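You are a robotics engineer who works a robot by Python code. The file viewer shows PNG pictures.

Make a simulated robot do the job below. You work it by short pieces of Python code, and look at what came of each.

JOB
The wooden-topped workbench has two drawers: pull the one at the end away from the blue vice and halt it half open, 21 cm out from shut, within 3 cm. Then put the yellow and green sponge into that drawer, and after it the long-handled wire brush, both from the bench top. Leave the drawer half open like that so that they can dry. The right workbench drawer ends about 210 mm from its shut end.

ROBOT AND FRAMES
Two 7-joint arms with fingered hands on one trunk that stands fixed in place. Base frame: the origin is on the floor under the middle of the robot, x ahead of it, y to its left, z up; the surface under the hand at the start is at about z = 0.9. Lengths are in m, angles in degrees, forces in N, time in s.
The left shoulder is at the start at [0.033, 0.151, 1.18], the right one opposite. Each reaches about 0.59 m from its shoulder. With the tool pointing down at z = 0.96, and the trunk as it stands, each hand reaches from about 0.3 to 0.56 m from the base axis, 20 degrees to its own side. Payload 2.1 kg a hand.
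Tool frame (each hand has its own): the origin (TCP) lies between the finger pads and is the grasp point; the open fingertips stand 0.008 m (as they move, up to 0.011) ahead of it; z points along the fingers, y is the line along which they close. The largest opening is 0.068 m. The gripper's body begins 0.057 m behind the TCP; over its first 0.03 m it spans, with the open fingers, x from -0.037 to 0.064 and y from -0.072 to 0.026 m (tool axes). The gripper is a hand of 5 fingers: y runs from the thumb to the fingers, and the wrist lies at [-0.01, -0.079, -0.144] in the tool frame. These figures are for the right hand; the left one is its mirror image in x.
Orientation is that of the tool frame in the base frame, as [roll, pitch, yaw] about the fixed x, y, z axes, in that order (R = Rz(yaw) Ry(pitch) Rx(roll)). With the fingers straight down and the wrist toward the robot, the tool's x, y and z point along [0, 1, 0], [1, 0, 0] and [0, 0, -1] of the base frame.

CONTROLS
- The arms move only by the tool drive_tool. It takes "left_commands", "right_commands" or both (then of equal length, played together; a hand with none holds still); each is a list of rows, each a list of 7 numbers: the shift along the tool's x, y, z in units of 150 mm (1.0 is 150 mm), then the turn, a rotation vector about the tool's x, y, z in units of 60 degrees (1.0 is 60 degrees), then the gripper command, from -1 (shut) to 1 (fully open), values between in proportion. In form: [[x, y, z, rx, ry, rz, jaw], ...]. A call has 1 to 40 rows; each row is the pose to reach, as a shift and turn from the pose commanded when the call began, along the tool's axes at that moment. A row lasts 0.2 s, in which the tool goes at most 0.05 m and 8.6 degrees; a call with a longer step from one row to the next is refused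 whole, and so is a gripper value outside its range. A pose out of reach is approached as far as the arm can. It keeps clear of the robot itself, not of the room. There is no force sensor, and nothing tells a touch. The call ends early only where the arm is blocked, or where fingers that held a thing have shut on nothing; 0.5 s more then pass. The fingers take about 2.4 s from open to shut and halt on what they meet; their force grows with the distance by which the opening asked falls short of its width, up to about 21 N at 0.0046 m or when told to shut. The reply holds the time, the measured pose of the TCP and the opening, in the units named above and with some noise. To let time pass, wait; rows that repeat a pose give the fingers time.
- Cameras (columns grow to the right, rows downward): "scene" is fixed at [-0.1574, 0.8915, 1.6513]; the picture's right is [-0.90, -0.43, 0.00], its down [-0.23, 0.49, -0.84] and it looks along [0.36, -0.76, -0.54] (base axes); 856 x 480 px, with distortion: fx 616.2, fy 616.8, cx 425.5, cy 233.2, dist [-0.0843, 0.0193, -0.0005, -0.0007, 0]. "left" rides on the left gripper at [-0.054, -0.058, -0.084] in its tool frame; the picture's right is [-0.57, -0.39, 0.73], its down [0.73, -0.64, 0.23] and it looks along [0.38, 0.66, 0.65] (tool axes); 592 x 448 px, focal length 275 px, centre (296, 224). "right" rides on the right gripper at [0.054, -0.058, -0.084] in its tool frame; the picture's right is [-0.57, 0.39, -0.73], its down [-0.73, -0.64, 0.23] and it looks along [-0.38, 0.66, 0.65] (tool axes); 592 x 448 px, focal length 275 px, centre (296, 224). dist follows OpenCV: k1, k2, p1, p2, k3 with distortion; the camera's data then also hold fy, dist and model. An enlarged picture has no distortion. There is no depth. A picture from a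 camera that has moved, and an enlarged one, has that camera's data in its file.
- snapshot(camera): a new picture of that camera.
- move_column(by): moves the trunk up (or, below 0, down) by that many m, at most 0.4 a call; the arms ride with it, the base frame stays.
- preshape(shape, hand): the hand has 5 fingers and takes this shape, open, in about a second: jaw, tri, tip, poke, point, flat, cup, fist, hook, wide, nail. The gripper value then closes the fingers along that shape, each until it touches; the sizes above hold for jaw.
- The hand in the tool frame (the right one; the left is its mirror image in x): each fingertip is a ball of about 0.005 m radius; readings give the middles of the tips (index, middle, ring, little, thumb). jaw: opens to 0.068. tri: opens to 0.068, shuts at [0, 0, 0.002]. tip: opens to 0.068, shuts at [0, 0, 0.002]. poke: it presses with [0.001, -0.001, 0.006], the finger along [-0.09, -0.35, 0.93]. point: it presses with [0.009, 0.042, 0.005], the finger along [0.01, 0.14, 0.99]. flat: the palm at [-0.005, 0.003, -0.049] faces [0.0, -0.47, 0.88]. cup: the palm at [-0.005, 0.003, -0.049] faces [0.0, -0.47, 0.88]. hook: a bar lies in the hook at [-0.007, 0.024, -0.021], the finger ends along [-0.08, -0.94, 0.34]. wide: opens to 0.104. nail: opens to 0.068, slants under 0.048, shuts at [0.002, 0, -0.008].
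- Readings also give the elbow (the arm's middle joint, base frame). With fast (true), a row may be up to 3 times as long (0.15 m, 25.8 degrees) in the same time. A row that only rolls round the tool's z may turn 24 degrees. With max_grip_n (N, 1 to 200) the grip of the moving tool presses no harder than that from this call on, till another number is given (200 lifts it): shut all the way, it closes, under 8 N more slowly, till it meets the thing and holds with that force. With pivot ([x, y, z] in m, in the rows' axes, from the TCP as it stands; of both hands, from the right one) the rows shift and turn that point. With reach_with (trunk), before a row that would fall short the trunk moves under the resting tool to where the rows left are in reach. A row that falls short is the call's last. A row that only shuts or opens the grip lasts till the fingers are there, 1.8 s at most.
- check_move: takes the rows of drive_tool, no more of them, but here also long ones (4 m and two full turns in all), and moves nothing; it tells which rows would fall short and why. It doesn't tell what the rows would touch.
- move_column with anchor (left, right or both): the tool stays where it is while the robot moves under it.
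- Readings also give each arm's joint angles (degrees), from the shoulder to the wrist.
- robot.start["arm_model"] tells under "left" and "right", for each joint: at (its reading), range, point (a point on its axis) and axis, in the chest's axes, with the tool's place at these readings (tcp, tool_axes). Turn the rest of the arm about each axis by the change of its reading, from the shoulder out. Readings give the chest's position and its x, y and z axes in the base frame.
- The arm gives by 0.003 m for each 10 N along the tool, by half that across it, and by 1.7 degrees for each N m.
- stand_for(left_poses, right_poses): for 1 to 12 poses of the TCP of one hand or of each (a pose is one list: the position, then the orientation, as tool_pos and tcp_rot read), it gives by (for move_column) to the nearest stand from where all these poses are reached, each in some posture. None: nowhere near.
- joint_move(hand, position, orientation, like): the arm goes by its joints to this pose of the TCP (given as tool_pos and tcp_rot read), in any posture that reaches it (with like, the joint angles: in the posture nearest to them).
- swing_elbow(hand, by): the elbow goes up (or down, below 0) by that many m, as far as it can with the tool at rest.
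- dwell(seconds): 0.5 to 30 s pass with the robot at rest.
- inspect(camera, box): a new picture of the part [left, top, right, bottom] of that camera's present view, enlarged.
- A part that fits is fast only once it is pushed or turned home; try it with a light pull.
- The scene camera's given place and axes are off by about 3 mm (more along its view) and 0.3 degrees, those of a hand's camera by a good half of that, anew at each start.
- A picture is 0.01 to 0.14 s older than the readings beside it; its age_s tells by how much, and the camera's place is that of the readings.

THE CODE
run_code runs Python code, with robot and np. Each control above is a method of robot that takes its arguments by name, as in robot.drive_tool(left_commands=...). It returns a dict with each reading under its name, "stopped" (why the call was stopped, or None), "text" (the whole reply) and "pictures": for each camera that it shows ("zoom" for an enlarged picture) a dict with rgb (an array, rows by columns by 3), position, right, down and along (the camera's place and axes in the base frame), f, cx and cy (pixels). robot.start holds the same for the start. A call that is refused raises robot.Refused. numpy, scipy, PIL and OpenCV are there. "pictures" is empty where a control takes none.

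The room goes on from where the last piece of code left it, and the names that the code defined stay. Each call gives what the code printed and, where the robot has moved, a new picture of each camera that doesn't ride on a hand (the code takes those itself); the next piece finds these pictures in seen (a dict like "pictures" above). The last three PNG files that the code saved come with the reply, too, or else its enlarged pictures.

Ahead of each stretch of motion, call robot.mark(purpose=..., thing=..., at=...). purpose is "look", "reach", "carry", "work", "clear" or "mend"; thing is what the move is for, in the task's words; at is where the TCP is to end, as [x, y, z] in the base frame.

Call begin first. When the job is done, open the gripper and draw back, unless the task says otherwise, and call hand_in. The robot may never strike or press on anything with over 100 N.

Request:
begin()

```text
The code runs in /workdir/runs/start0.
time: 0.0
left_tool_pos: [0.3045, 0.2257, 1.1696]
left_tcp_rot: [-180.0, 0.0, 90.0]
left_opening: 0.0676
left_shape: jaw
left_fingertips: [[-0.0038, 0.0387, 0.0019], [0.0066, 0.0386, 0.0033], [0.0186, 0.0396, 0.0004], [0.0286, 0.0372, -0.0136], [-0.0006, -0.0386, 0.0014]]
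left_joint angles: [69.0, 60.9, -17.0, 122.9, 75.2, -115.4, 41.1]
left_elbow: [0.1463, 0.3368, 1.156]
right_tool_pos: [0.4078, -0.0806, 1.1977]
right_tcp_rot: [-179.8, 0.0, 90.0]
right_opening: 0.0674
right_shape: jaw
right_fingertips: [[0.004, 0.0375, 0.0021], [-0.0061, 0.0389, 0.0027], [-0.0183, 0.0389, 0.0006], [-0.0277, 0.0369, -0.0118], [-0.0006, -0.0391, 0.0011]]
right_joint angles: [94.9, 21.9, -46.7, 87.8, 53.3, -112.3, 45.6]
right_elbow: [0.2379, -0.2188, 1.2038]
trunk travel left (down, up): [-0.42, 0.484]
chest position: [0.0178, 0.0023, 1.1806]
chest axes: [[0.9982, -0.0005, -0.0602], [0.0004, 1.0, -0.001], [0.0602, 0.0009, 0.9982]]
at 0 s; pictures: scene
```

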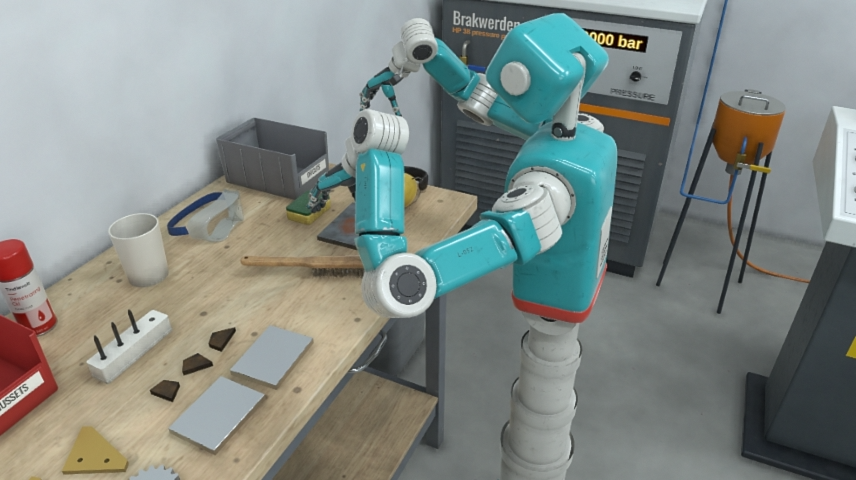

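```python
from PIL import Image
import json
print({k:v for k,v in robot.start.items() if k not in('pictures','text')})
def save(p,name,scale=1):
    im=Image.fromarray(np.asarray(p['rgb']).astype(np.uint8))
    if scale!=1: im=im.resize((int(im.width*scale),int(im.height*scale)),Image.LANCZOS)
    im.save(name)
L=robot.snapshot(camera='left')['pictures']['left']
R=robot.snapshot(camera='right')['pictures']['right']
S=robot.snapshot(camera='scene')['pictures']['scene']
save(L,'l.png',1.5);save(R,'r.png',1.5);save(S,'s.png',2)
for p in (L,R,S): print({k:v for k,v in p.items() if k!='rgb'})
```

```text
{'stopped': None, 'time': 0.0, 'left_tool_pos': [0.3045, 0.2257, 1.1696], 'left_tcp_rot': [-180.0, 0.0, 90.0], 'left_opening': 0.0676, 'left_shape': 'jaw', 'left_fingertips': [[-0.0038, 0.0387, 0.0019], [0.0066, 0.0386, 0.0033], [0.0186, 0.0396, 0.0004], [0.0286, 0.0372, -0.0136], [-0.0006, -0.0386, 0.0014]], 'left_joint angles': [69.0, 60.9, -17.0, 122.9, 75.2, -115.4, 41.1], 'left_elbow': [0.1463, 0.3368, 1.156], 'right_tool_pos': [0.4078, -0.0806, 1.1977], 'right_tcp_rot': [-179.8, 0.0, 90.0], 'right_opening': 0.0674, 'right_shape': 'jaw', 'right_fingertips': [[0.004, 0.0375, 0.0021], [-0.0061, 0.0389, 0.0027], [-0.0183, 0.0389, 0.0006], [-0.0277, 0.0369, -0.0118], [-0.0006, -0.0391, 0.0011]], 'right_joint angles': [94.9, 21.9, -46.7, 87.8, 53.3, -112.3, 45.6], 'right_elbow': [0.2379, -0.2188, 1.2038], 'trunk travel left (down, up)': [-0.42, 0.484], 'chest position': [0.0178, 0.0023, 1.1806], 'chest axes': [[0.9982, -0.0005, -0.0602], [0.0004, 1.0, -0.001], [0.0602, 0.0009, 0.9982]], 'arm_model': {'left': {'at': [68.98, 60.93, -16.99, 122.94, 75.19, -115.36, 41.09], 'range': [[-66.0, 170.0], [-23.0, 147.0], [-147.0, 147.0], [2.0, 144.0], [-164.0, 164.0], [-115.0, 115.0],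 [-172.0, 172.0]], 'point': [[0.015, 0.0905, 0.0001], [0.015, 0.1497, 0.0002], [0.0447, 0.207, -0.011], [0.1288, 0.337, -0.0169], [0.1618, 0.3153, 0.0401], [0.1945, 0.2337, 0.1453], [0.2303, 0.2338, 0.1035]], 'axis': [[0.0001, -1.0, -0.001], [0.3546, -0.0009, 0.935], [-0.4542, -0.8743, 0.1715], [0.678, -0.464, -0.5701], [-0.2381, 0.5951, -0.7675], [-0.499, -0.753, -0.429], [-0.651, -0.0011, 0.7591]], 'slides': [False, False, False, False, False, False, False], 'tcp': [0.2826, 0.224, 0.0067], 'tool_axes': [[0.0002, 1.0, 0.0016], [0.998, -0.0003, 0.063], [0.063, 0.0016, -0.998]]}, 'right': {'at': [94.93, 21.9, -46.73, 87.83, 53.29, -112.34, 45.58], 'range': [[-66.0, 170.0], [-23.0, 147.0], [-147.0, 147.0], [2.0, 144.0], [-164.0, 164.0], [-115.0, 115.0], [-172.0, 172.0]], 'point': [[0.015, -0.0928, 0.0], [0.015, -0.152, -0.0001], [0.0755, -0.1764, 0.0054], [0.2221, -0.2163, 0.036], [0.261, -0.1838, 0.0833], [0.2944, -0.0933, 0.1807], [0.3302, -0.0933, 0.1389]], 'axis': [[0.0001, -1.0, -0.001], [0.0901, 0.001, -0.9959], [0.9241, -0.373, 0.0833], [-0.3202, -0.6367, 0.7015], [0.2435, 0.6603, 0.7104], [0.5425, -0.6999, 0.4646], [0.6511, 0.0008, -0.759]], 'slides': [False, False, False, False, False, False, False], 'tcp': [0.3825, -0.0833, 0.0421], 'tool_axes': [[-0.0006, 1.0, 0.0006], [0.998, 0.0006, 0.0632], [0.0632, 0.0006, -0.998]]}}}
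{'position': array([0.2468, 0.1708, 1.2522]), 'right': array([-0.389 , -0.5658, -0.727 ]), 'down': array([-0.6392,  0.7341, -0.2292]), 'along': array([ 0.6634,  0.3756, -0.6472]), 'f': 275.0, 'cx': 296.0, 'cy': 224.0, 'age_s': 0.023}
{'position': array([ 0.3476, -0.0255,  1.2818]), 'right': array([ 0.3882, -0.5667,  0.7267]), 'down': array([-0.6416, -0.7323, -0.2283]), 'along': array([ 0.6616, -0.3776, -0.6478]), 'f': 275.0, 'cx': 296.0, 'cy': 224.0, 'age_s': 0.048}
{'position': array([-0.1574,  0.8915,  1.6513]), 'right': array([-0.903 , -0.4297,  0.    ]), 'down': array([-0.2337,  0.4911, -0.8392]), 'along': array([ 0.3606, -0.7577, -0.5439]), 'f': 616.2, 'cx': 425.5, 'cy': 233.2, 'fy': 616.8, 'dist': array([-0.0843,  0.0193, -0.0005, -0.0007,  0.    ]), 'model': 'radial', 'age_s': 0.034}
at 0 s; pictures: l.png, r.png, s.png
```

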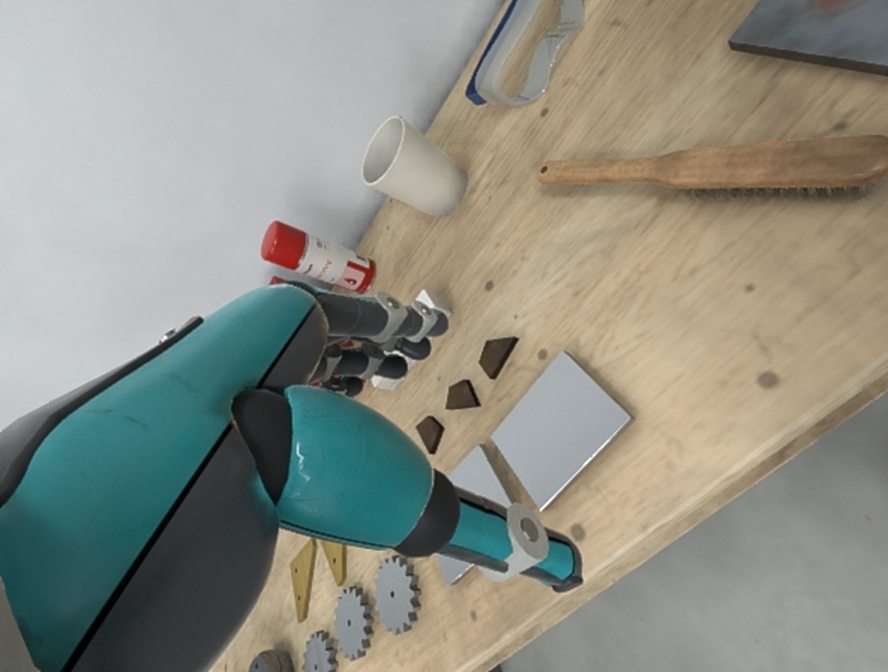

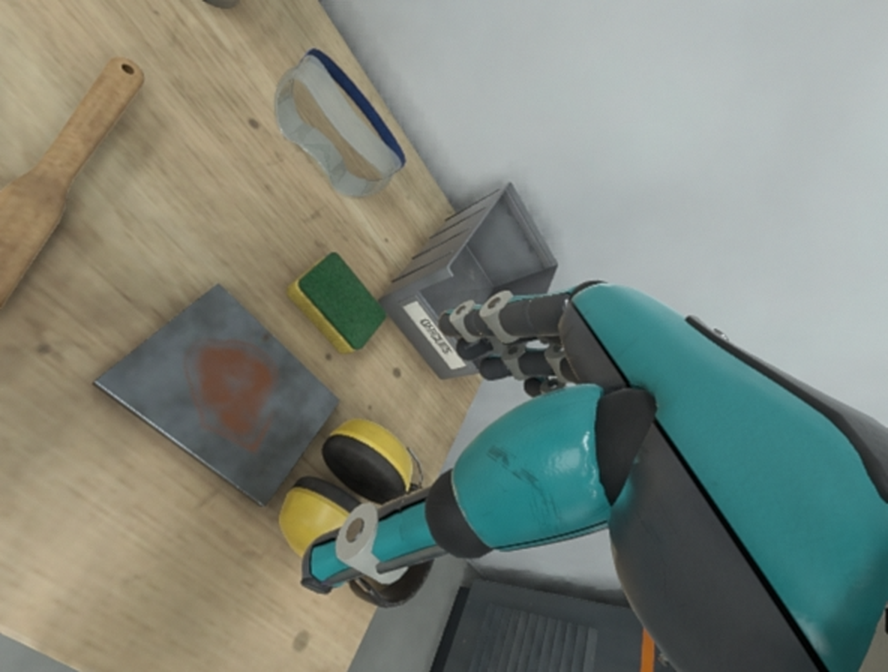

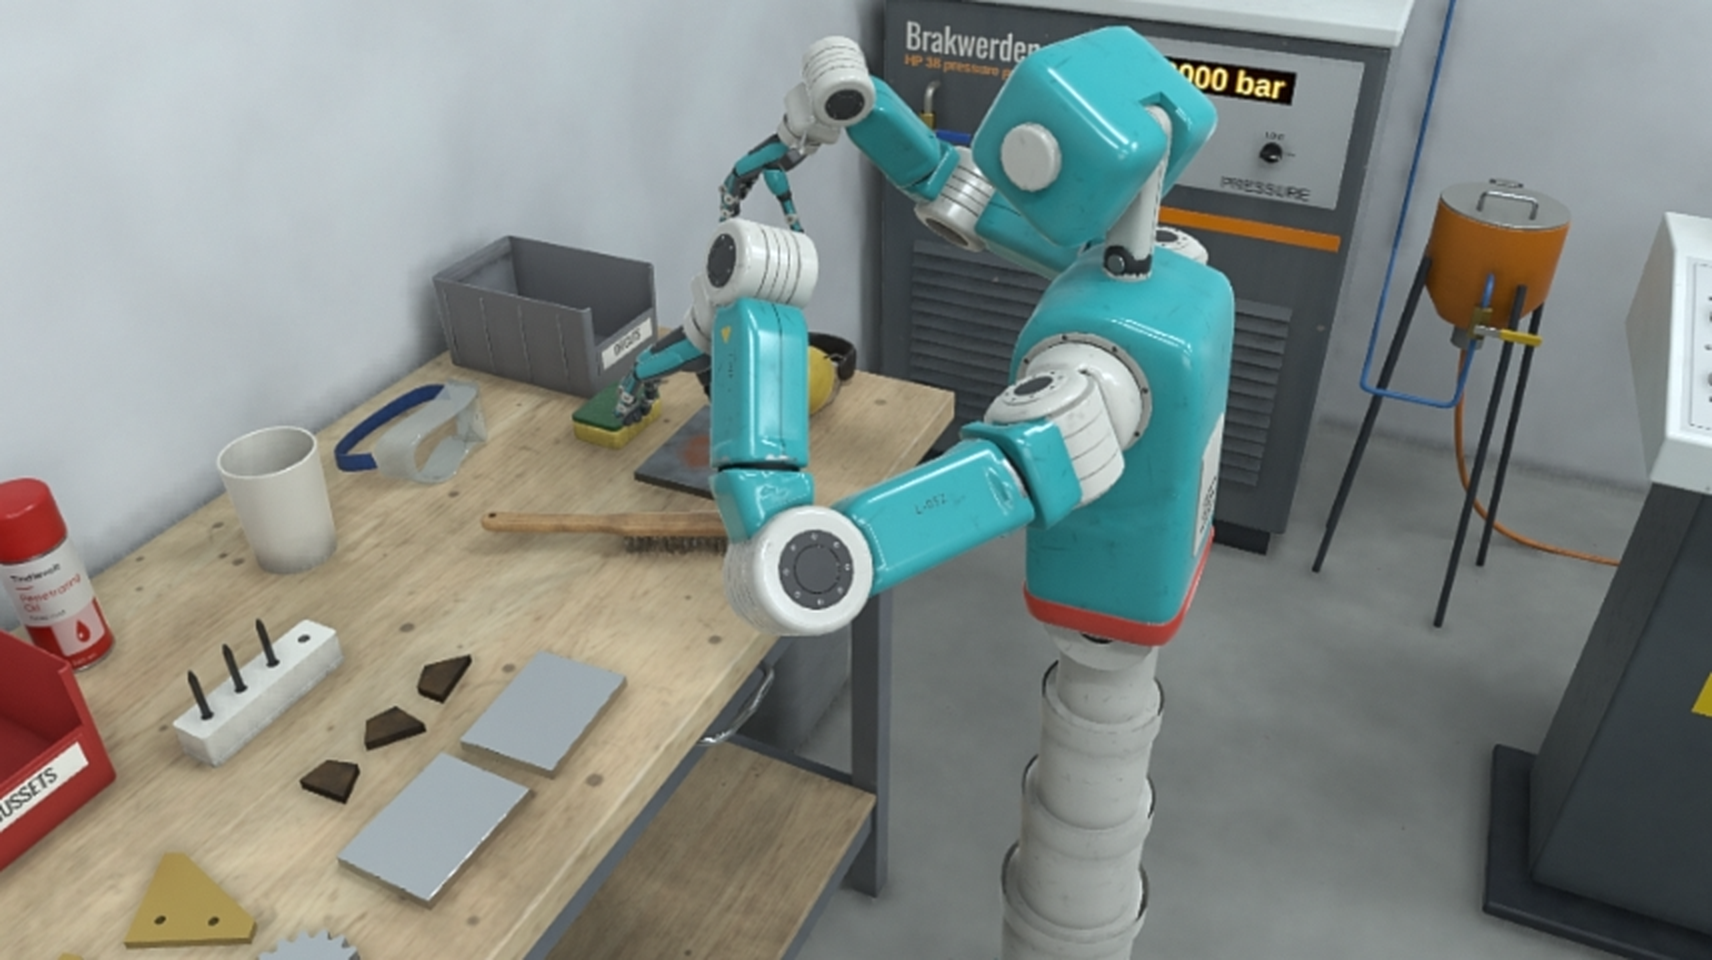

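```python
import cv2
from scipy.spatial.transform import Rotation as Rot
def ray(p,u,v):
    if 'dist' in p and p.get('dist') is not None:
        K=np.array([[p['f'],0,p['cx']],[0,p.get('fy',p['f']),p['cy']],[0,0,1]])
        x,y=cv2.undistortPoints(np.array([[[u,v]]],float),K,np.array(p['dist'],float))[0,0]
    else:
        x=(u-p['cx'])/p['f'];y=(v-p['cy'])/p.get('fy',p['f'])
    d=x*np.array(p['right'])+y*np.array(p['down'])+np.array(p['along'])
    return np.array(p['position'],float),d/np.linalg.norm(d)
def onz(p,u,v,z):
    o,d=ray(p,u,v);return o+d*(z-o[2])/d[2]
def onax(p,u,v,ax,val):
    o,d=ray(p,u,v);return o+d*(val-o[ax])/d[ax]
def tri(*obs):
    A=np.zeros((3,3));b=np.zeros(3);rs=[]
    for p,u,v in obs:
        o,d=ray(p,u,v);M=np.eye(3)-np.outer(d,d);A+=M;b+=M@o;rs.append((o,M))
    X=np.linalg.solve(A,b)
    return X.round(4),[round(float(np.linalg.norm(M@(X-o))),4) for o,M in rs]
def proj(p,X):
    X=np.array(X,float)-np.array(p['position'])
    x=X@np.array(p['right']);y=X@np.array(p['down']);z=X@np.array(p['along'])
    x/=z;y/=z
    if p.get('dist') is not None:
        k1,k2,p1,p2,k3=p['dist'];r2=x*x+y*y;k=1+k1*r2+k2*r2*r2+k3*r2**3
        x,y=x*k+2*p1*x*y+p2*(r2+2*x*x),y*k+p1*(r2+2*y*y)+2*p2*x*y
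    return np.array([p['cx']+p['f']*x,p['cy']+p.get('fy',p['f'])*y])
np.set_printoptions(precision=4,suppress=True)
L0,R0,S0=L,R,S
print('brush hole',tri((L,544/1.5,171/1.5),(R,127/1.5,68/1.5),(S,492/2,516/2)))
print('plate corner',tri((L,730/1.5,42/1.5),(R,219/1.5,285/1.5),(S,636/2,474/2)))
print('grey plate corner',tri((L,632/1.5,418/1.5),(S,626/2,677/2)))
print('knot',tri((L,768/1.5,380/1.5),(S,714/2,639/2)))
print('knot2',tri((R,300/1.5,641/1.5),(S,879/2,402/2)))
print('knot3',tri((L,577/1.5,532/1.5),(S,595/2,779/2)))
Z=robot.inspect(camera='scene',box=[320,300,440,400])['pictures']['zoom'];save(Z,'z1.png')
Z2=robot.inspect(camera='scene',box=[220,160,400,300])['pictures']['zoom'];save(Z2,'z2.png')
Z3=robot.inspect(camera='scene',box=[240,240,520,480])['pictures']['zoom'];save(Z3,'z3.png')
print(Z['rgb'].shape,Z2['rgb'].shape)
```

```text
brush hole (array([0.595 , 0.1455, 0.9449]), [0.0024, 0.0015, 0.0013])
plate corner (array([ 0.5366, -0.0165,  0.9157]), [0.0031, 0.0018, 0.0025])
grey plate corner (array([0.3631, 0.2567, 0.9168]), [0.0013, 0.0013])
knot (array([0.3251, 0.1727, 0.909 ]), [0.0018, 0.0018])
knot2 (array([ 0.3635, -0.2755,  0.9138]), [0.0025, 0.0025])
knot3 (array([0.3265, 0.3591, 0.9062]), [0.0022, 0.0022])
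(479, 856, 3) (479, 856, 3)
at 0 s; pictures: z1.png, z2.png, z3.png
```

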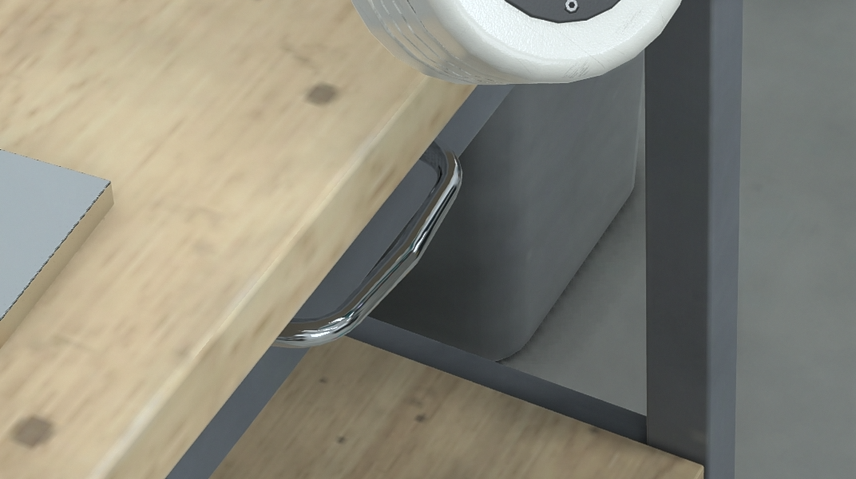

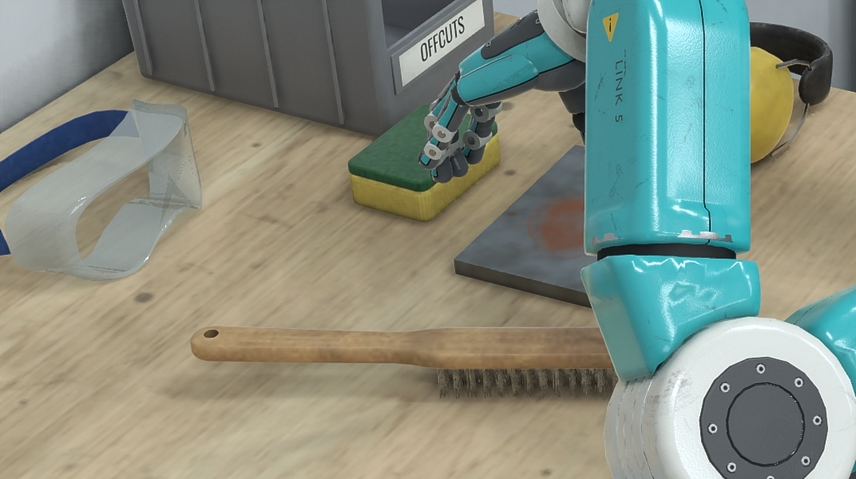

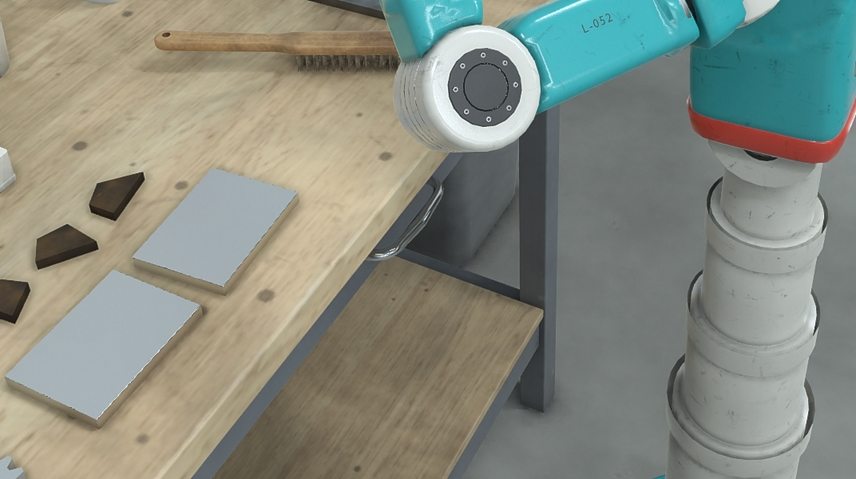

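```python
zt=0.908
for uv in [(953/2,393/2),(857/2,367/2),(500/2,955/2),(745/2,640/2)]: print('S edge',onz(S,*uv,zt))
for uv in [(95,477),(420,78)]: print('Z edge',onz(Z,*uv,zt))
for uv in [(888/1.5,352/1.5),(440/1.5,670/1.5)]: print('L edge',onz(L,*uv,zt))
for uv in [(0,633/1.5),(80/1.5,671/1.5),(333/1.5,671/1.5),(377/1.5,608/1.5)]: print('R edge',onz(R,*uv,zt))
print('lower edge of top')
for x in (0.275,0.28,0.285):
  print([onax(Z,u,v,0,x) for u,v in [(163,477),(476,87)]])
print('handle')
for x in (0.25,0.26,0.27,0.28,0.29,0.3):
  print([onax(Z,u,v,0,x) for u,v in [(335,328),(408,255),(452,170)]])
print('apron low edge')
for x in (0.3,0.31,0.32,0.33):
  print([onax(Z,u,v,0,x) for u,v in [(210,477),(513,87)]])
print('leg foot',onz(Z3,543,411,0),onz(Z3,519,404,0),onz(Z3,553,400,0))
print('column')
for uv in [(707,200),(827,215),(688,290),(818,310),(668,390),(808,410)]: print(onax(Z3,*uv,1,0))
print('chest low', [onax(S,u/2,v/2,1,0.08) for u,v in [(1026,605),(1170,642)]])
```

```text
S edge [ 0.2936 -0.3463  0.908 ]
S edge [ 0.4279 -0.3561  0.908 ]
S edge [0.2873 0.5258 0.908 ]
S edge [0.2977 0.1604 0.908 ]
Z edge [0.2924 0.3689 0.908 ]
Z edge [0.2934 0.1474 0.908 ]
L edge [0.2994 0.1218 0.908 ]
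L edge [0.3092 0.5774 0.908 ]
R edge [ 0.2964 -0.0946  0.908 ]
R edge [ 0.2964 -0.1452  0.908 ]
R edge [ 0.3607 -0.3234  0.908 ]
R edge [ 0.4192 -0.339   0.908 ]
lower edge of top
[array([0.275 , 0.3557, 0.9031]), array([0.275 , 0.1361, 0.9015])]
[array([0.28  , 0.3495, 0.8944]), array([0.28  , 0.1274, 0.8928])]
[array([0.285 , 0.3433, 0.8858]), array([0.285 , 0.1187, 0.8841])]
handle
[array([0.25  , 0.2844, 0.9175]), array([0.25  , 0.234 , 0.9079]), array([0.25  , 0.2   , 0.9208])]
[array([0.26  , 0.2695, 0.8995]), array([0.26  , 0.2178, 0.8896]), array([0.26  , 0.183 , 0.9028])]
[array([0.27  , 0.2546, 0.8815]), array([0.27  , 0.2017, 0.8714]), array([0.27  , 0.166 , 0.8849])]
[array([0.28  , 0.2397, 0.8635]), array([0.28  , 0.1856, 0.8532]), array([0.28  , 0.1491, 0.867 ])]
[array([0.29  , 0.2248, 0.8455]), array([0.29  , 0.1694, 0.8349]), array([0.29  , 0.1321, 0.849 ])]
[array([0.3   , 0.2099, 0.8275]), array([0.3   , 0.1533, 0.8167]), array([0.3   , 0.1151, 0.8311])]
apron low edge
[array([0.3   , 0.2983, 0.8331]), array([0.3   , 0.0609, 0.8335])]
[array([0.31  , 0.2853, 0.8152]), array([0.31  , 0.0427, 0.8156])]
[array([0.32  , 0.2723, 0.7973]), array([0.32  , 0.0246, 0.7977])]
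[array([0.33  , 0.2594, 0.7795]), array([0.33  , 0.0064, 0.7799])]
leg foot [ 0.3546 -0.2756  0.    ] [ 0.3959 -0.2711  0.    ] [ 0.3487 -0.3023  0.    ]
column
[0.0581 0.     0.8145]
[-0.059   0.      0.8421]
[0.0674 0.     0.6816]
[-0.0676  0.      0.7152]
[0.078  0.     0.5137]
[-0.0772 -0.      0.5648]
chest low [array([0.0611, 0.08  , 0.9727]), array([-0.0646,  0.08  ,  0.9769])]
at 0 s; pictures: none, as the robot has not moved
```

```python
from scipy.spatial.transform import Slerp
def Rm(rpy): return Rot.from_euler('xyz',rpy,degrees=True).as_matrix()
def rpy(R): return Rot.from_matrix(R).as_euler('xyz',degrees=True)
Rdown=np.array([[0,1,0],[1,0,0],[0,0,-1]],float).T
def ori(tilt=0,yaw=0,side=0):
    # tilt: fingers lean forward from straight down; yaw about base z; side about forward axis
    return Rot.from_euler('z',yaw,degrees=True).as_matrix()@Rot.from_euler('x',side,degrees=True).as_matrix()@Rot.from_euler('y',-tilt,degrees=True).as_matrix()@Rdown
st=robot.start
cmd={h:[np.array(st[h+'_tool_pos']),Rm(st[h+'_tcp_rot'])] for h in('left','right')}
last=st
def row(h,p,R,g):
    p0,R0_=cmd[h]
    return list(R0_.T@(np.array(p)-p0)/0.15)+list(Rot.from_matrix(R0_.T@R).as_rotvec(degrees=True)/60)+[g]
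def chk(h,poses,g=1):
    r=robot.check_move(**{h+'_commands':[[float(x) for x in row(h,q[0],q[1],g)] for q in poses]})
    return r['text']
for tilt,yaw in[(60,0),(60,-15),(60,-25),(50,-15)]:
    Rr=ori(tilt,yaw)
    print(tilt,yaw,chk('left',[([0.24,0.22,1.0],ori(tilt/2,yaw)),([0.23,0.19,0.83],Rr),([0.31,0.17,0.8],Rr),([0.2,0.17,0.8],Rr),([0.15,0.17,0.8],Rr),([0.1,0.17,0.8],Rr),([0.1,0.17,0.85],Rr)]))
    print(robot.stand_for(left_poses=[[0.31,0.17,0.8]+list(rpy(Rr)),[0.2,0.17,0.8]+list(rpy(Rr)),[0.1,0.17,0.8]+list(rpy(Rr))])['text'])
```

```text
60 0 left hand would fall short: row 1, 2, 3, 4, 5, 6, 7 (row 1: joint 4 at its end (1 is at the shoulder); short by 0.121 m and 20.0 degrees; another posture of the arm reaches the last pose; with reach_with the robot looks for a place from which the rows are in reach)
left fingertips at the last pose, as now bent (base frame): [[0.12, 0.166, 0.882], [0.121, 0.177, 0.882], [0.118, 0.188, 0.883], [0.106, 0.198, 0.888], [0.08, 0.17, 0.815]]
by: -0.1
60 -15 left hand would fall short: row 1, 2, 3, 4, 5, 6, 7 (row 1: joint 4 at its end (1 is at the shoulder); short by 0.113 m and 21.0 degrees; another posture of the arm reaches the last pose; with reach_with the robot looks for a place from which the rows are in reach)
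left fingertips at the last pose, as now bent (base frame): [[0.118, 0.16, 0.882], [0.122, 0.171, 0.882], [0.122, 0.182, 0.883], [0.113, 0.195, 0.888], [0.081, 0.175, 0.815]]
by: -0.1
60 -25 left hand would fall short: row 1, 2, 3 (row 1: joint 4 at its end (1 is at the shoulder); short by 0.104 m and 22.0 degrees; another posture of the arm reaches the last pose; with reach_with the robot looks for a place from which the rows are in reach)
left fingertips at the last pose, as now bent (base frame): [[0.116, 0.157, 0.882], [0.122, 0.167, 0.882], [0.124, 0.178, 0.883], [0.117, 0.192, 0.888], [0.082, 0.178, 0.815]]
by: -0.1
50 -15 left hand would fall short: row 1, 2, 3, 4, 5, 6, 7 (row 1: joint 4 at its end (1 is at the shoulder); short by 0.108 m and 18.0 degrees; another posture of the arm reaches the last pose; with reach_with the robot looks for a place from which the rows are in reach)
left fingertips at the last pose, as now bent (base frame): [[0.123, 0.159, 0.877], [0.127, 0.169, 0.878], [0.128, 0.181, 0.88], [0.119, 0.193, 0.886], [0.075, 0.176, 0.819]]
by: -0.1
at 0 s; pictures: scene
```

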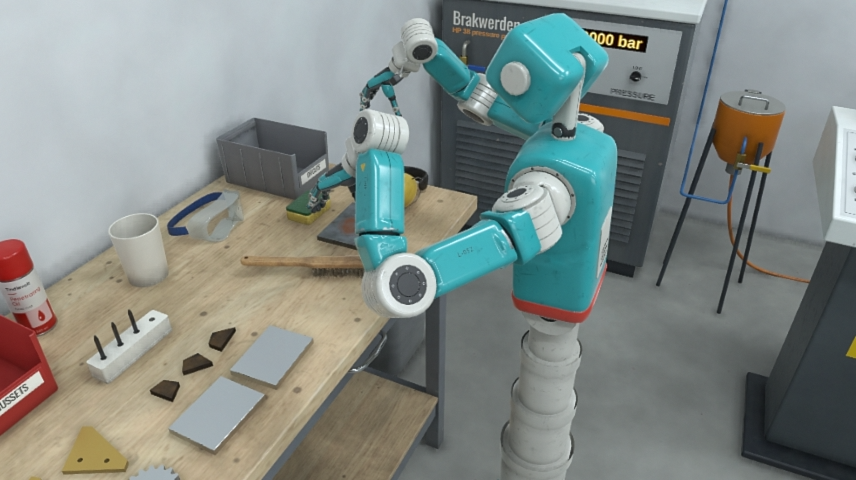

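```python
from scipy.optimize import least_squares
AM=st['arm_model']
def chest(r=None):
    r=r or last
    return np.array(r['chest position']),np.array(r['chest axes']).T
def fk(h,q,ch=None):
    m=AM[h];cp,cR=ch or chest()
    Rr=np.eye(3);t=np.zeros(3);pts=[]
    for i in range(7):
        a=np.array(m['axis'][i]);a/=np.linalg.norm(a);p=np.array(m['point'][i])
        pts.append(cp+cR@(Rr@p+t))
        Ri=Rot.from_rotvec(a*np.radians(q[i]-m['at'][i])).as_matrix()
        t=Rr@(p-Ri@p)+t;Rr=Rr@Ri
    return cp+cR@(Rr@np.array(m['tcp'])+t),cR@Rr@np.array(m['tool_axes']).T,np.array(pts)
def ik(h,p,Rt,q0,ch=None,w=0.0003):
    rg=np.array(AM[h]['range'],float);q0=np.clip(np.array(q0,float),rg[:,0]+.01,rg[:,1]-.01)
    def f(q):
        a,b,_=fk(h,q,ch)
        return np.r_[(a-p)*10,Rot.from_matrix(b.T@Rt).as_rotvec()*2,(q-q0)*w]
    s=least_squares(f,q0,bounds=(rg[:,0],rg[:,1]),x_scale=50)
    return s.x,np.linalg.norm(s.fun[:3])/10,np.degrees(np.linalg.norm(s.fun[3:6])/2)
for h in('left','right'):
    a,b,pts=fk(h,st[h+'_joint angles']);print(a,pts)
q=list(st['left_joint angles'])
for j4 in(2,30,60,90,120,135,144):
    q[3]=j4;_,_,pts=fk('left',q);print(j4,np.linalg.norm(pts[5]-pts[1]))
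def wrist(h,p,R): return np.array(p)+R@np.array([0.01 if h=='left' else -0.01,-0.079,-0.144])
print(wrist('left',*cmd['left']))
```

```text
[0.3004 0.2262 1.17  ] [[0.0328 0.0928 1.1797]
 [0.0328 0.152  1.1797]
 [0.0619 0.2093 1.1667]
 [0.1456 0.3392 1.1556]
 [0.182  0.3175 1.2106]
 [0.2209 0.2361 1.3137]
 [0.2541 0.2361 1.2698]]
[ 0.4022 -0.0811  1.1996] [[ 0.0327 -0.0905  1.1798]
 [ 0.0327 -0.1497  1.1797]
 [ 0.0934 -0.1741  1.1816]
 [ 0.2416 -0.2141  1.2033]
 [ 0.2833 -0.1816  1.2481]
 [ 0.3227 -0.0911  1.3433]
 [ 0.3559 -0.0911  1.2994]]
2 0.42080276220350504
30 0.41882298103490445
60 0.3891723996342131
90 0.33306284766023464
120 0.2543544948268232
135 0.2081836445876644
144 0.17876038319717028
[0.2255 0.2357 1.3136]
at 0 s; pictures: none, as the robot has not moved
```

```python
ZRs=robot.inspect(camera='right',box=[165,155,290,250])['pictures']['zoom'];save(ZRs,'a.png',1.5)
ZRb=robot.inspect(camera='right',box=[0,20,260,217])['pictures']['zoom'];save(ZRb,'b.png',1.5)
ZLb=robot.inspect(camera='left',box=[342,20,592,209])['pictures']['zoom'];save(ZLb,'c.png',1.5)
print(ZRs['rgb'].shape)
```

```text
(448, 592, 3)
at 0 s; pictures: a.png, b.png, c.png
```

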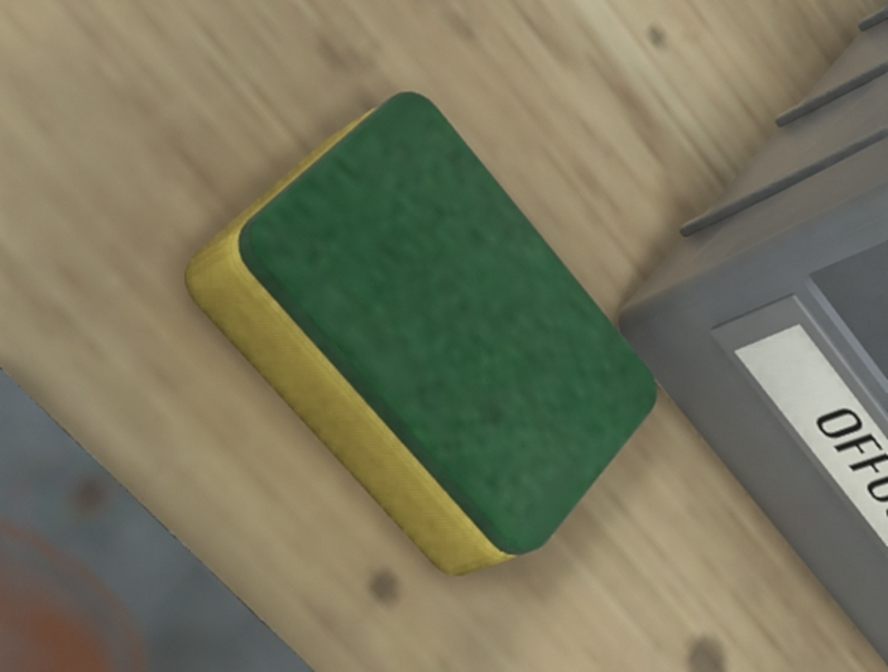

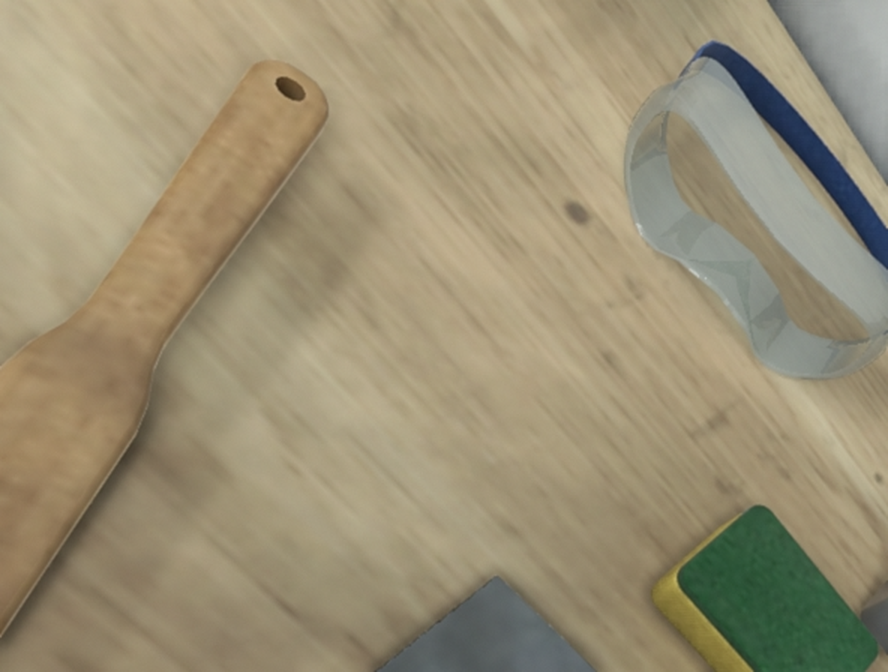

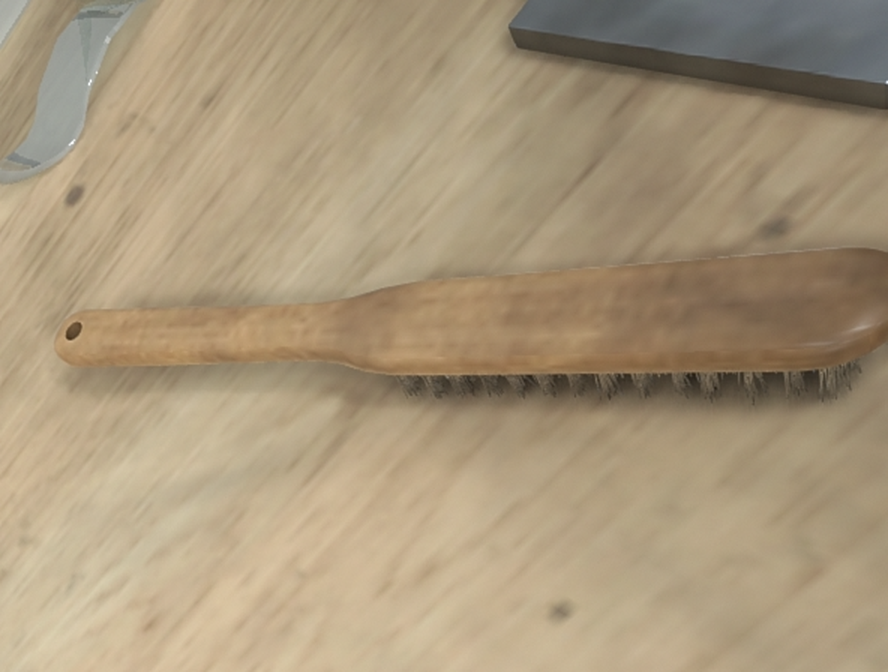

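```python
k=1.5
print('knot',tri((ZRb,576/k,212/k),(ZLb,74/k,195/k),(Z2,143,297)))
print('hole',tri((ZRb,290/k,88/k),(ZLb,73/k,331/k),(Z2,211,333)))
print('plate',tri((ZRb,497/k,576/k),(ZLb,509/k,27/k),(Z2,455,259)))
print('sponge near-left top',tri((ZRs,243/k,238/k),(Z2,421,183)))
print('sponge far-left top',tri((ZRs,408/k,93/k),(Z2,349,163)))
print('sponge near-left bottom',tri((ZRs,186/k,275/k),(Z2,424,221)))
for z in(0.935,0.94):
  print([onz(ZRs,u/k,v/k,z) for u,v in[(232,238),(412,76),(668,392),(522,566)]])
print('bin corner',onz(ZRs,620/k,322/k,0.908),onz(Z2,377,136,0.908))
print('plate',[onz(R0,u/k,v/k,0.916) for u,v in[(219,285),(338,402),(263,505),(94,382)]])
print('muffs',[onz(R0,u/k,v/k,0.95) for u,v in[(325,440),(360,420),(412,460),(300,478),(281,515)]])
print('brush L',[onz(ZLb,u/k,v/k,0.945) for u,v in[(73,331),(330,320),(420,282),(410,345),(850,250),(830,335),(888,290)]])
print('brush R',[onz(ZRb,u/k,v/k,0.942) for u,v in[(245,75),(328,118),(80,310),(165,347),(15,358),(140,430),(0,635)]])
for tilt in(0,15,25,35):
  for yaw in (0,10):
    print(tilt,yaw,robot.stand_for(right_poses=[[0.62,-0.10,0.925]+list(rpy(ori(tilt,yaw)))])['text'])
```

```text
knot (array([0.701 , 0.0895, 0.906 ]), [0.0012, 0.0019, 0.0013])
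hole (array([0.5947, 0.1446, 0.9459]), [0.0013, 0.0022, 0.0012])
plate (array([ 0.5363, -0.0151,  0.9192]), [0.0016, 0.0032, 0.0021])
sponge near-left top (array([ 0.5861, -0.0579,  0.9405]), [0.0012, 0.0012])
sponge far-left top (array([ 0.6442, -0.0585,  0.9406]), [0.0012, 0.0012])
sponge near-left bottom (array([ 0.589 , -0.0589,  0.9102]), [0.0004, 0.0004])
[array([ 0.5864, -0.0573,  0.935 ]), array([ 0.6515, -0.057 ,  0.935 ]), array([ 0.6507, -0.151 ,  0.935 ]), array([ 0.5855, -0.1492,  0.935 ])]
[array([ 0.583 , -0.0568,  0.94  ]), array([ 0.6471, -0.0565,  0.94  ]), array([ 0.6463, -0.1492,  0.94  ]), array([ 0.582 , -0.1474,  0.94  ])]
bin corner [ 0.6768 -0.1387  0.908 ] [ 0.6876 -0.1426  0.908 ]
plate [array([ 0.5381, -0.0176,  0.916 ]), array([ 0.5404, -0.1721,  0.916 ]), array([ 0.4264, -0.1735,  0.916 ]), array([ 0.4215, -0.0194,  0.916 ])]
muffs [array([ 0.4882, -0.1701,  0.95  ]), array([ 0.5256, -0.1875,  0.95  ]), array([ 0.5359, -0.2633,  0.95  ]), array([ 0.4509, -0.1717,  0.95  ]), array([ 0.4213, -0.1768,  0.95  ])]
brush L [array([0.5945, 0.1467, 0.945 ]), array([0.4914, 0.0991, 0.945 ]), array([0.4734, 0.078 , 0.945 ]), array([0.4601, 0.0953, 0.945 ]), array([0.3827, 0.0354, 0.945 ]), array([0.3708, 0.0539, 0.945 ]), array([0.3693, 0.0411, 0.945 ])]
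brush R [array([0.5878, 0.1521, 0.942 ]), array([0.6019, 0.1338, 0.942 ]), array([0.4918, 0.1039, 0.942 ]), array([0.5013, 0.0876, 0.942 ]), array([0.4699, 0.0984, 0.942 ]), array([0.4783, 0.0706, 0.942 ]), array([0.4161, 0.0417, 0.942 ])]
0 0 by: None
0 10 by: None
15 0 by: None
15 10 by: None
25 0 by: None
25 10 by: None
35 0 by: None
35 10 by: None
at 0 s; pictures: scene
```

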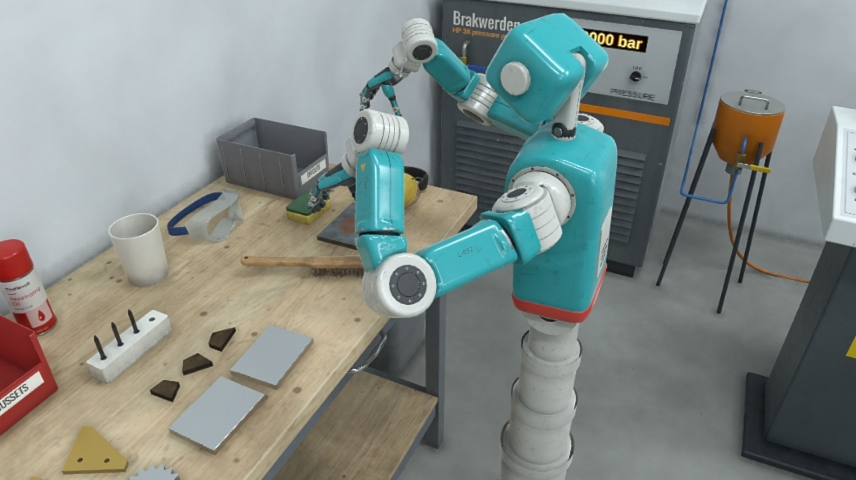

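```python
def sf(h,poses):
    r=robot.stand_for(**{h+'_poses':[[float(x) for x in list(p)+list(rpy(R))] for p,R in poses]})
    return r.get('by')
for tilt in(0,20,35,45,55):
    print(tilt,[(x,sf('right',[([x,-0.11,0.93],ori(tilt,4))])) for x in(0.5,0.54,0.57,0.59,0.6,0.615)])
```

```text
0 [(0.5, -0.1), (0.54, None), (0.57, None), (0.59, None), (0.6, None), (0.615, None)]
20 [(0.5, -0.1), (0.54, -0.2), (0.57, -0.2), (0.59, None), (0.6, None), (0.615, None)]
35 [(0.5, -0.1), (0.54, -0.2), (0.57, -0.2), (0.59, -0.2), (0.6, -0.2), (0.615, None)]
45 [(0.5, -0.1), (0.54, -0.2), (0.57, -0.2), (0.59, -0.2), (0.6, -0.2), (0.615, -0.3)]
55 [(0.5, -0.1), (0.54, -0.2), (0.57, -0.3), (0.59, -0.3), (0.6, -0.3), (0.615, -0.3)]
at 0 s; pictures: scene
```

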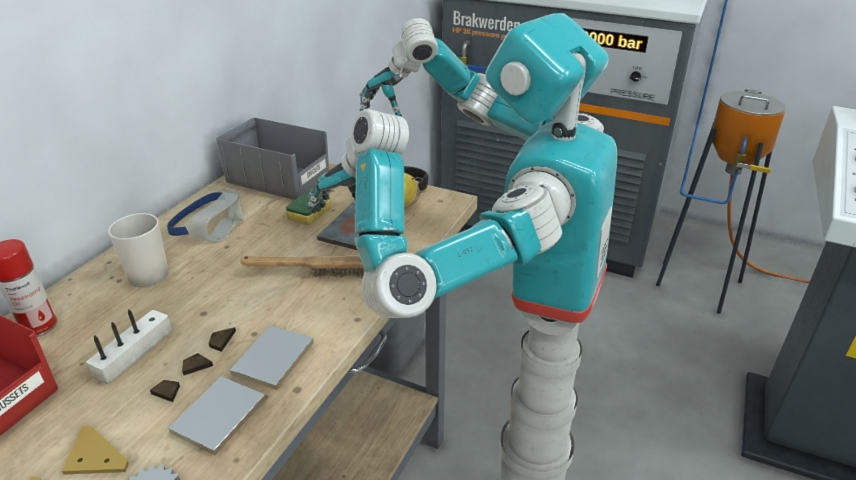

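```python
import time
t0=time.time()
Rr=ori(45,0);off=wrist('right',[0,0,0],Rr)
for wz in(1.4,1.18,1.08,1.0,0.95,0.9,0.8):
    lo,hi=0.40,0.72;b=None
    for i in range(6):
        m=(lo+hi)/2;by=sf('right',[(np.array([m,-0.15,wz])-off,Rr)])
        if by is None: hi=m
        else: lo=m;b=by
    print(wz,lo,b,time.time()-t0)
print(chk('right',[([0.615,-0.11,0.93],ori(35,4))]))
print(chk('right',[(np.array([0.5,-0.15,1.18])-off,Rr)]))
```

```text
1.4 0.42000000000000004 0.2 0.6148130893707275
1.18 0.43000000000000005 0.0 1.2404239177703857
1.08 0.44000000000000006 -0.1 1.8684570789337158
1.0 0.45500000000000007 -0.2 2.515380382537842
0.95 0.4650000000000001 -0.3 3.137288808822632
0.9 0.4700000000000001 -0.3 3.760754346847534
0.8 0.49 -0.4 4.405519485473633
right hand would fall short: row 1 (row 1: the arm is stretched; short by 0.062 m and 6.0 degrees; the last pose is in reach with the trunk moved by -0.15 m; with reach_with the robot looks for a place from which the rows are in reach)
right fingertips at the last pose, as now bent (base frame): [[0.645, -0.105, 0.952], [0.647, -0.116, 0.952], [0.647, -0.127, 0.954], [0.639, -0.138, 0.963], [0.582, -0.114, 0.908]]
right hand would fall short: row 1 (row 1: the arm is stretched; short by 0.06 m and 11.0 degrees; no clear posture reaches the last pose from here; with reach_with the robot looks for a place from which the rows are in reach)
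right fingertips at the last pose, as now bent (base frame): [[0.684, -0.138, 1.161], [0.685, -0.149, 1.161], [0.683, -0.16, 1.163], [0.673, -0.17, 1.17], [0.629, -0.142, 1.107]]
at 0 s; pictures: scene
```

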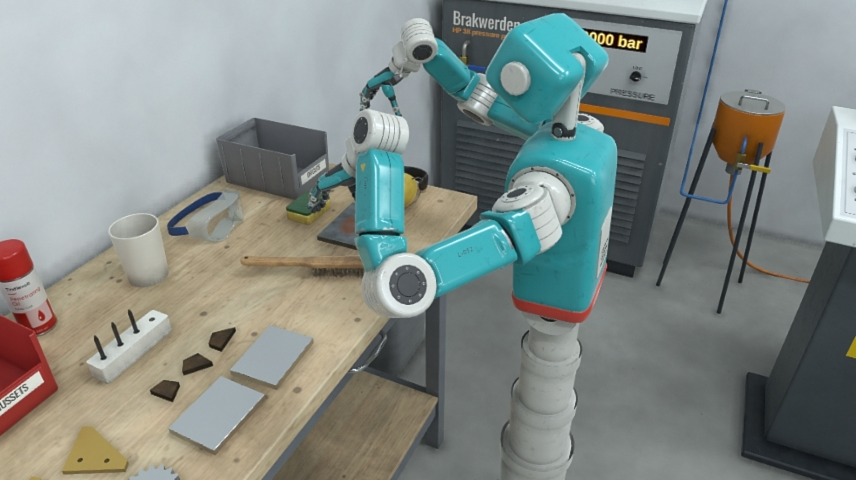

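```python
import re
def reach(h,p,R):
    t=chk(h,[(p,R)]).split('\n')[0]
    if 'fall short' not in t: return 0.0
    m=re.search(r'trunk moved by (-?[\d.]+)',t)
    if m: return float(m.group(1))
    if 'another posture of the arm reaches' in t: return 0.001
    return None
for tilt in(10,15,20,25,30):
    lo,hi=0.55,0.678;b=None
    for i in range(7):
        m=(lo+hi)/2;by=reach('right',[m,-0.11,0.925],ori(tilt,2))
        if by is None: hi=m
        else: lo=m;b=by
    print(tilt,round(lo,4),b,wrist('right',[lo,-0.11,0.925],ori(tilt,2)))
Rr=ori(35,0);off=wrist('right',[0,0,0],Rr)
for wz in(1.18,1.08,1.03,0.98,0.93,0.88,0.78):
    lo,hi=0.42,0.548;b=None
    for i in range(7):
        m=(lo+hi)/2;by=reach('right',np.array([m,-0.15,wz])-off,Rr)
        if by is None: hi=m
        else: lo=m;b=by
    print(wz,round(lo,4),b)
```

```text
10 0.576 -0.2 [ 0.4736 -0.1236  1.0531]
15 0.588 -0.2 [ 0.4748 -0.124   1.0436]
20 0.599 -0.2 [ 0.4759 -0.1243  1.0333]
25 0.61 -0.2 [ 0.478  -0.1246  1.0221]
30 0.619 -0.2 [ 0.479  -0.1249  1.0102]
1.18 0.46 -0.05
1.08 0.471 -0.15
1.03 0.477 -0.2
0.98 0.485 -0.25
0.93 0.493 -0.3
0.88 0.503 -0.4
0.78 0.516 -0.4
at 0 s; pictures: scene
```

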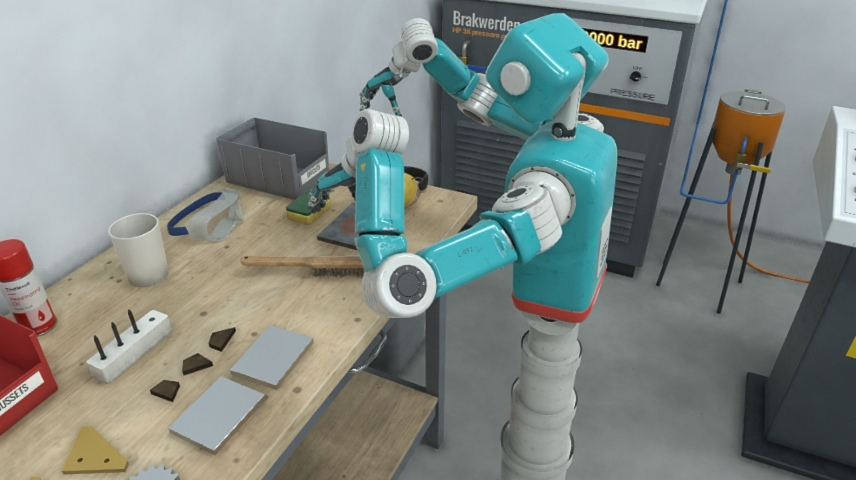

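```python
robot.mark(purpose='reach',thing='yellow and green sponge',at=[0.607,-0.103,0.927])
r=robot.preshape(shape='wide',hand='right');last=r
print(r['text'])
H1=robot.inspect(camera='scene',box=[320,35,460,130])['pictures']['zoom'];save(H1,'a.png',1.5)
R1=robot.snapshot(camera='right')['pictures']['right'];save(R1,'b.png',1.5)
M1=robot.inspect(camera='scene',box=[330,150,450,230])['pictures']['zoom'];save(M1,'c.png',1.5)
```

```text
time: 0.9
left_tool_pos: [0.3041, 0.2261, 1.17]
left_tcp_rot: [-180.0, 0.1, 90.0]
left_opening: 0.0676
left_shape: jaw
left_fingertips: [[-0.0038, 0.0387, 0.0019], [0.0066, 0.0386, 0.0033], [0.0186, 0.0396, 0.0004], [0.0286, 0.0372, -0.0136], [-0.0006, -0.0386, 0.0014]]
left_joint angles: [69.1, 60.9, -17.0, 122.8, 75.3, -115.5, 41.0]
left_elbow: [0.1463, 0.3368, 1.156]
right_tool_pos: [0.4077, -0.0801, 1.1973]
right_tcp_rot: [-179.8, 0.0, 90.0]
right_opening: 0.095
right_shape: wide
right_fingertips: [[0.0041, 0.0544, -0.0064], [-0.007, 0.0563, -0.0089], [-0.0179, 0.0545, -0.0097], [-0.0299, 0.0502, -0.0232], [0.0002, -0.0566, -0.0102]]
right_joint angles: [94.9, 21.8, -46.8, 87.8, 53.3, -112.4, 45.6]
right_elbow: [0.2431, -0.2184, 1.2041]
trunk travel left (down, up): [-0.42, 0.484]
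chest position: [0.0178, 0.0023, 1.1806]
chest axes: [[0.9982, 0.0, -0.0602], [-0.0001, 1.0, -0.001], [0.0602, 0.001, 0.9982]]
at 2 s; pictures: scene, a.png, b.png, c.png
```

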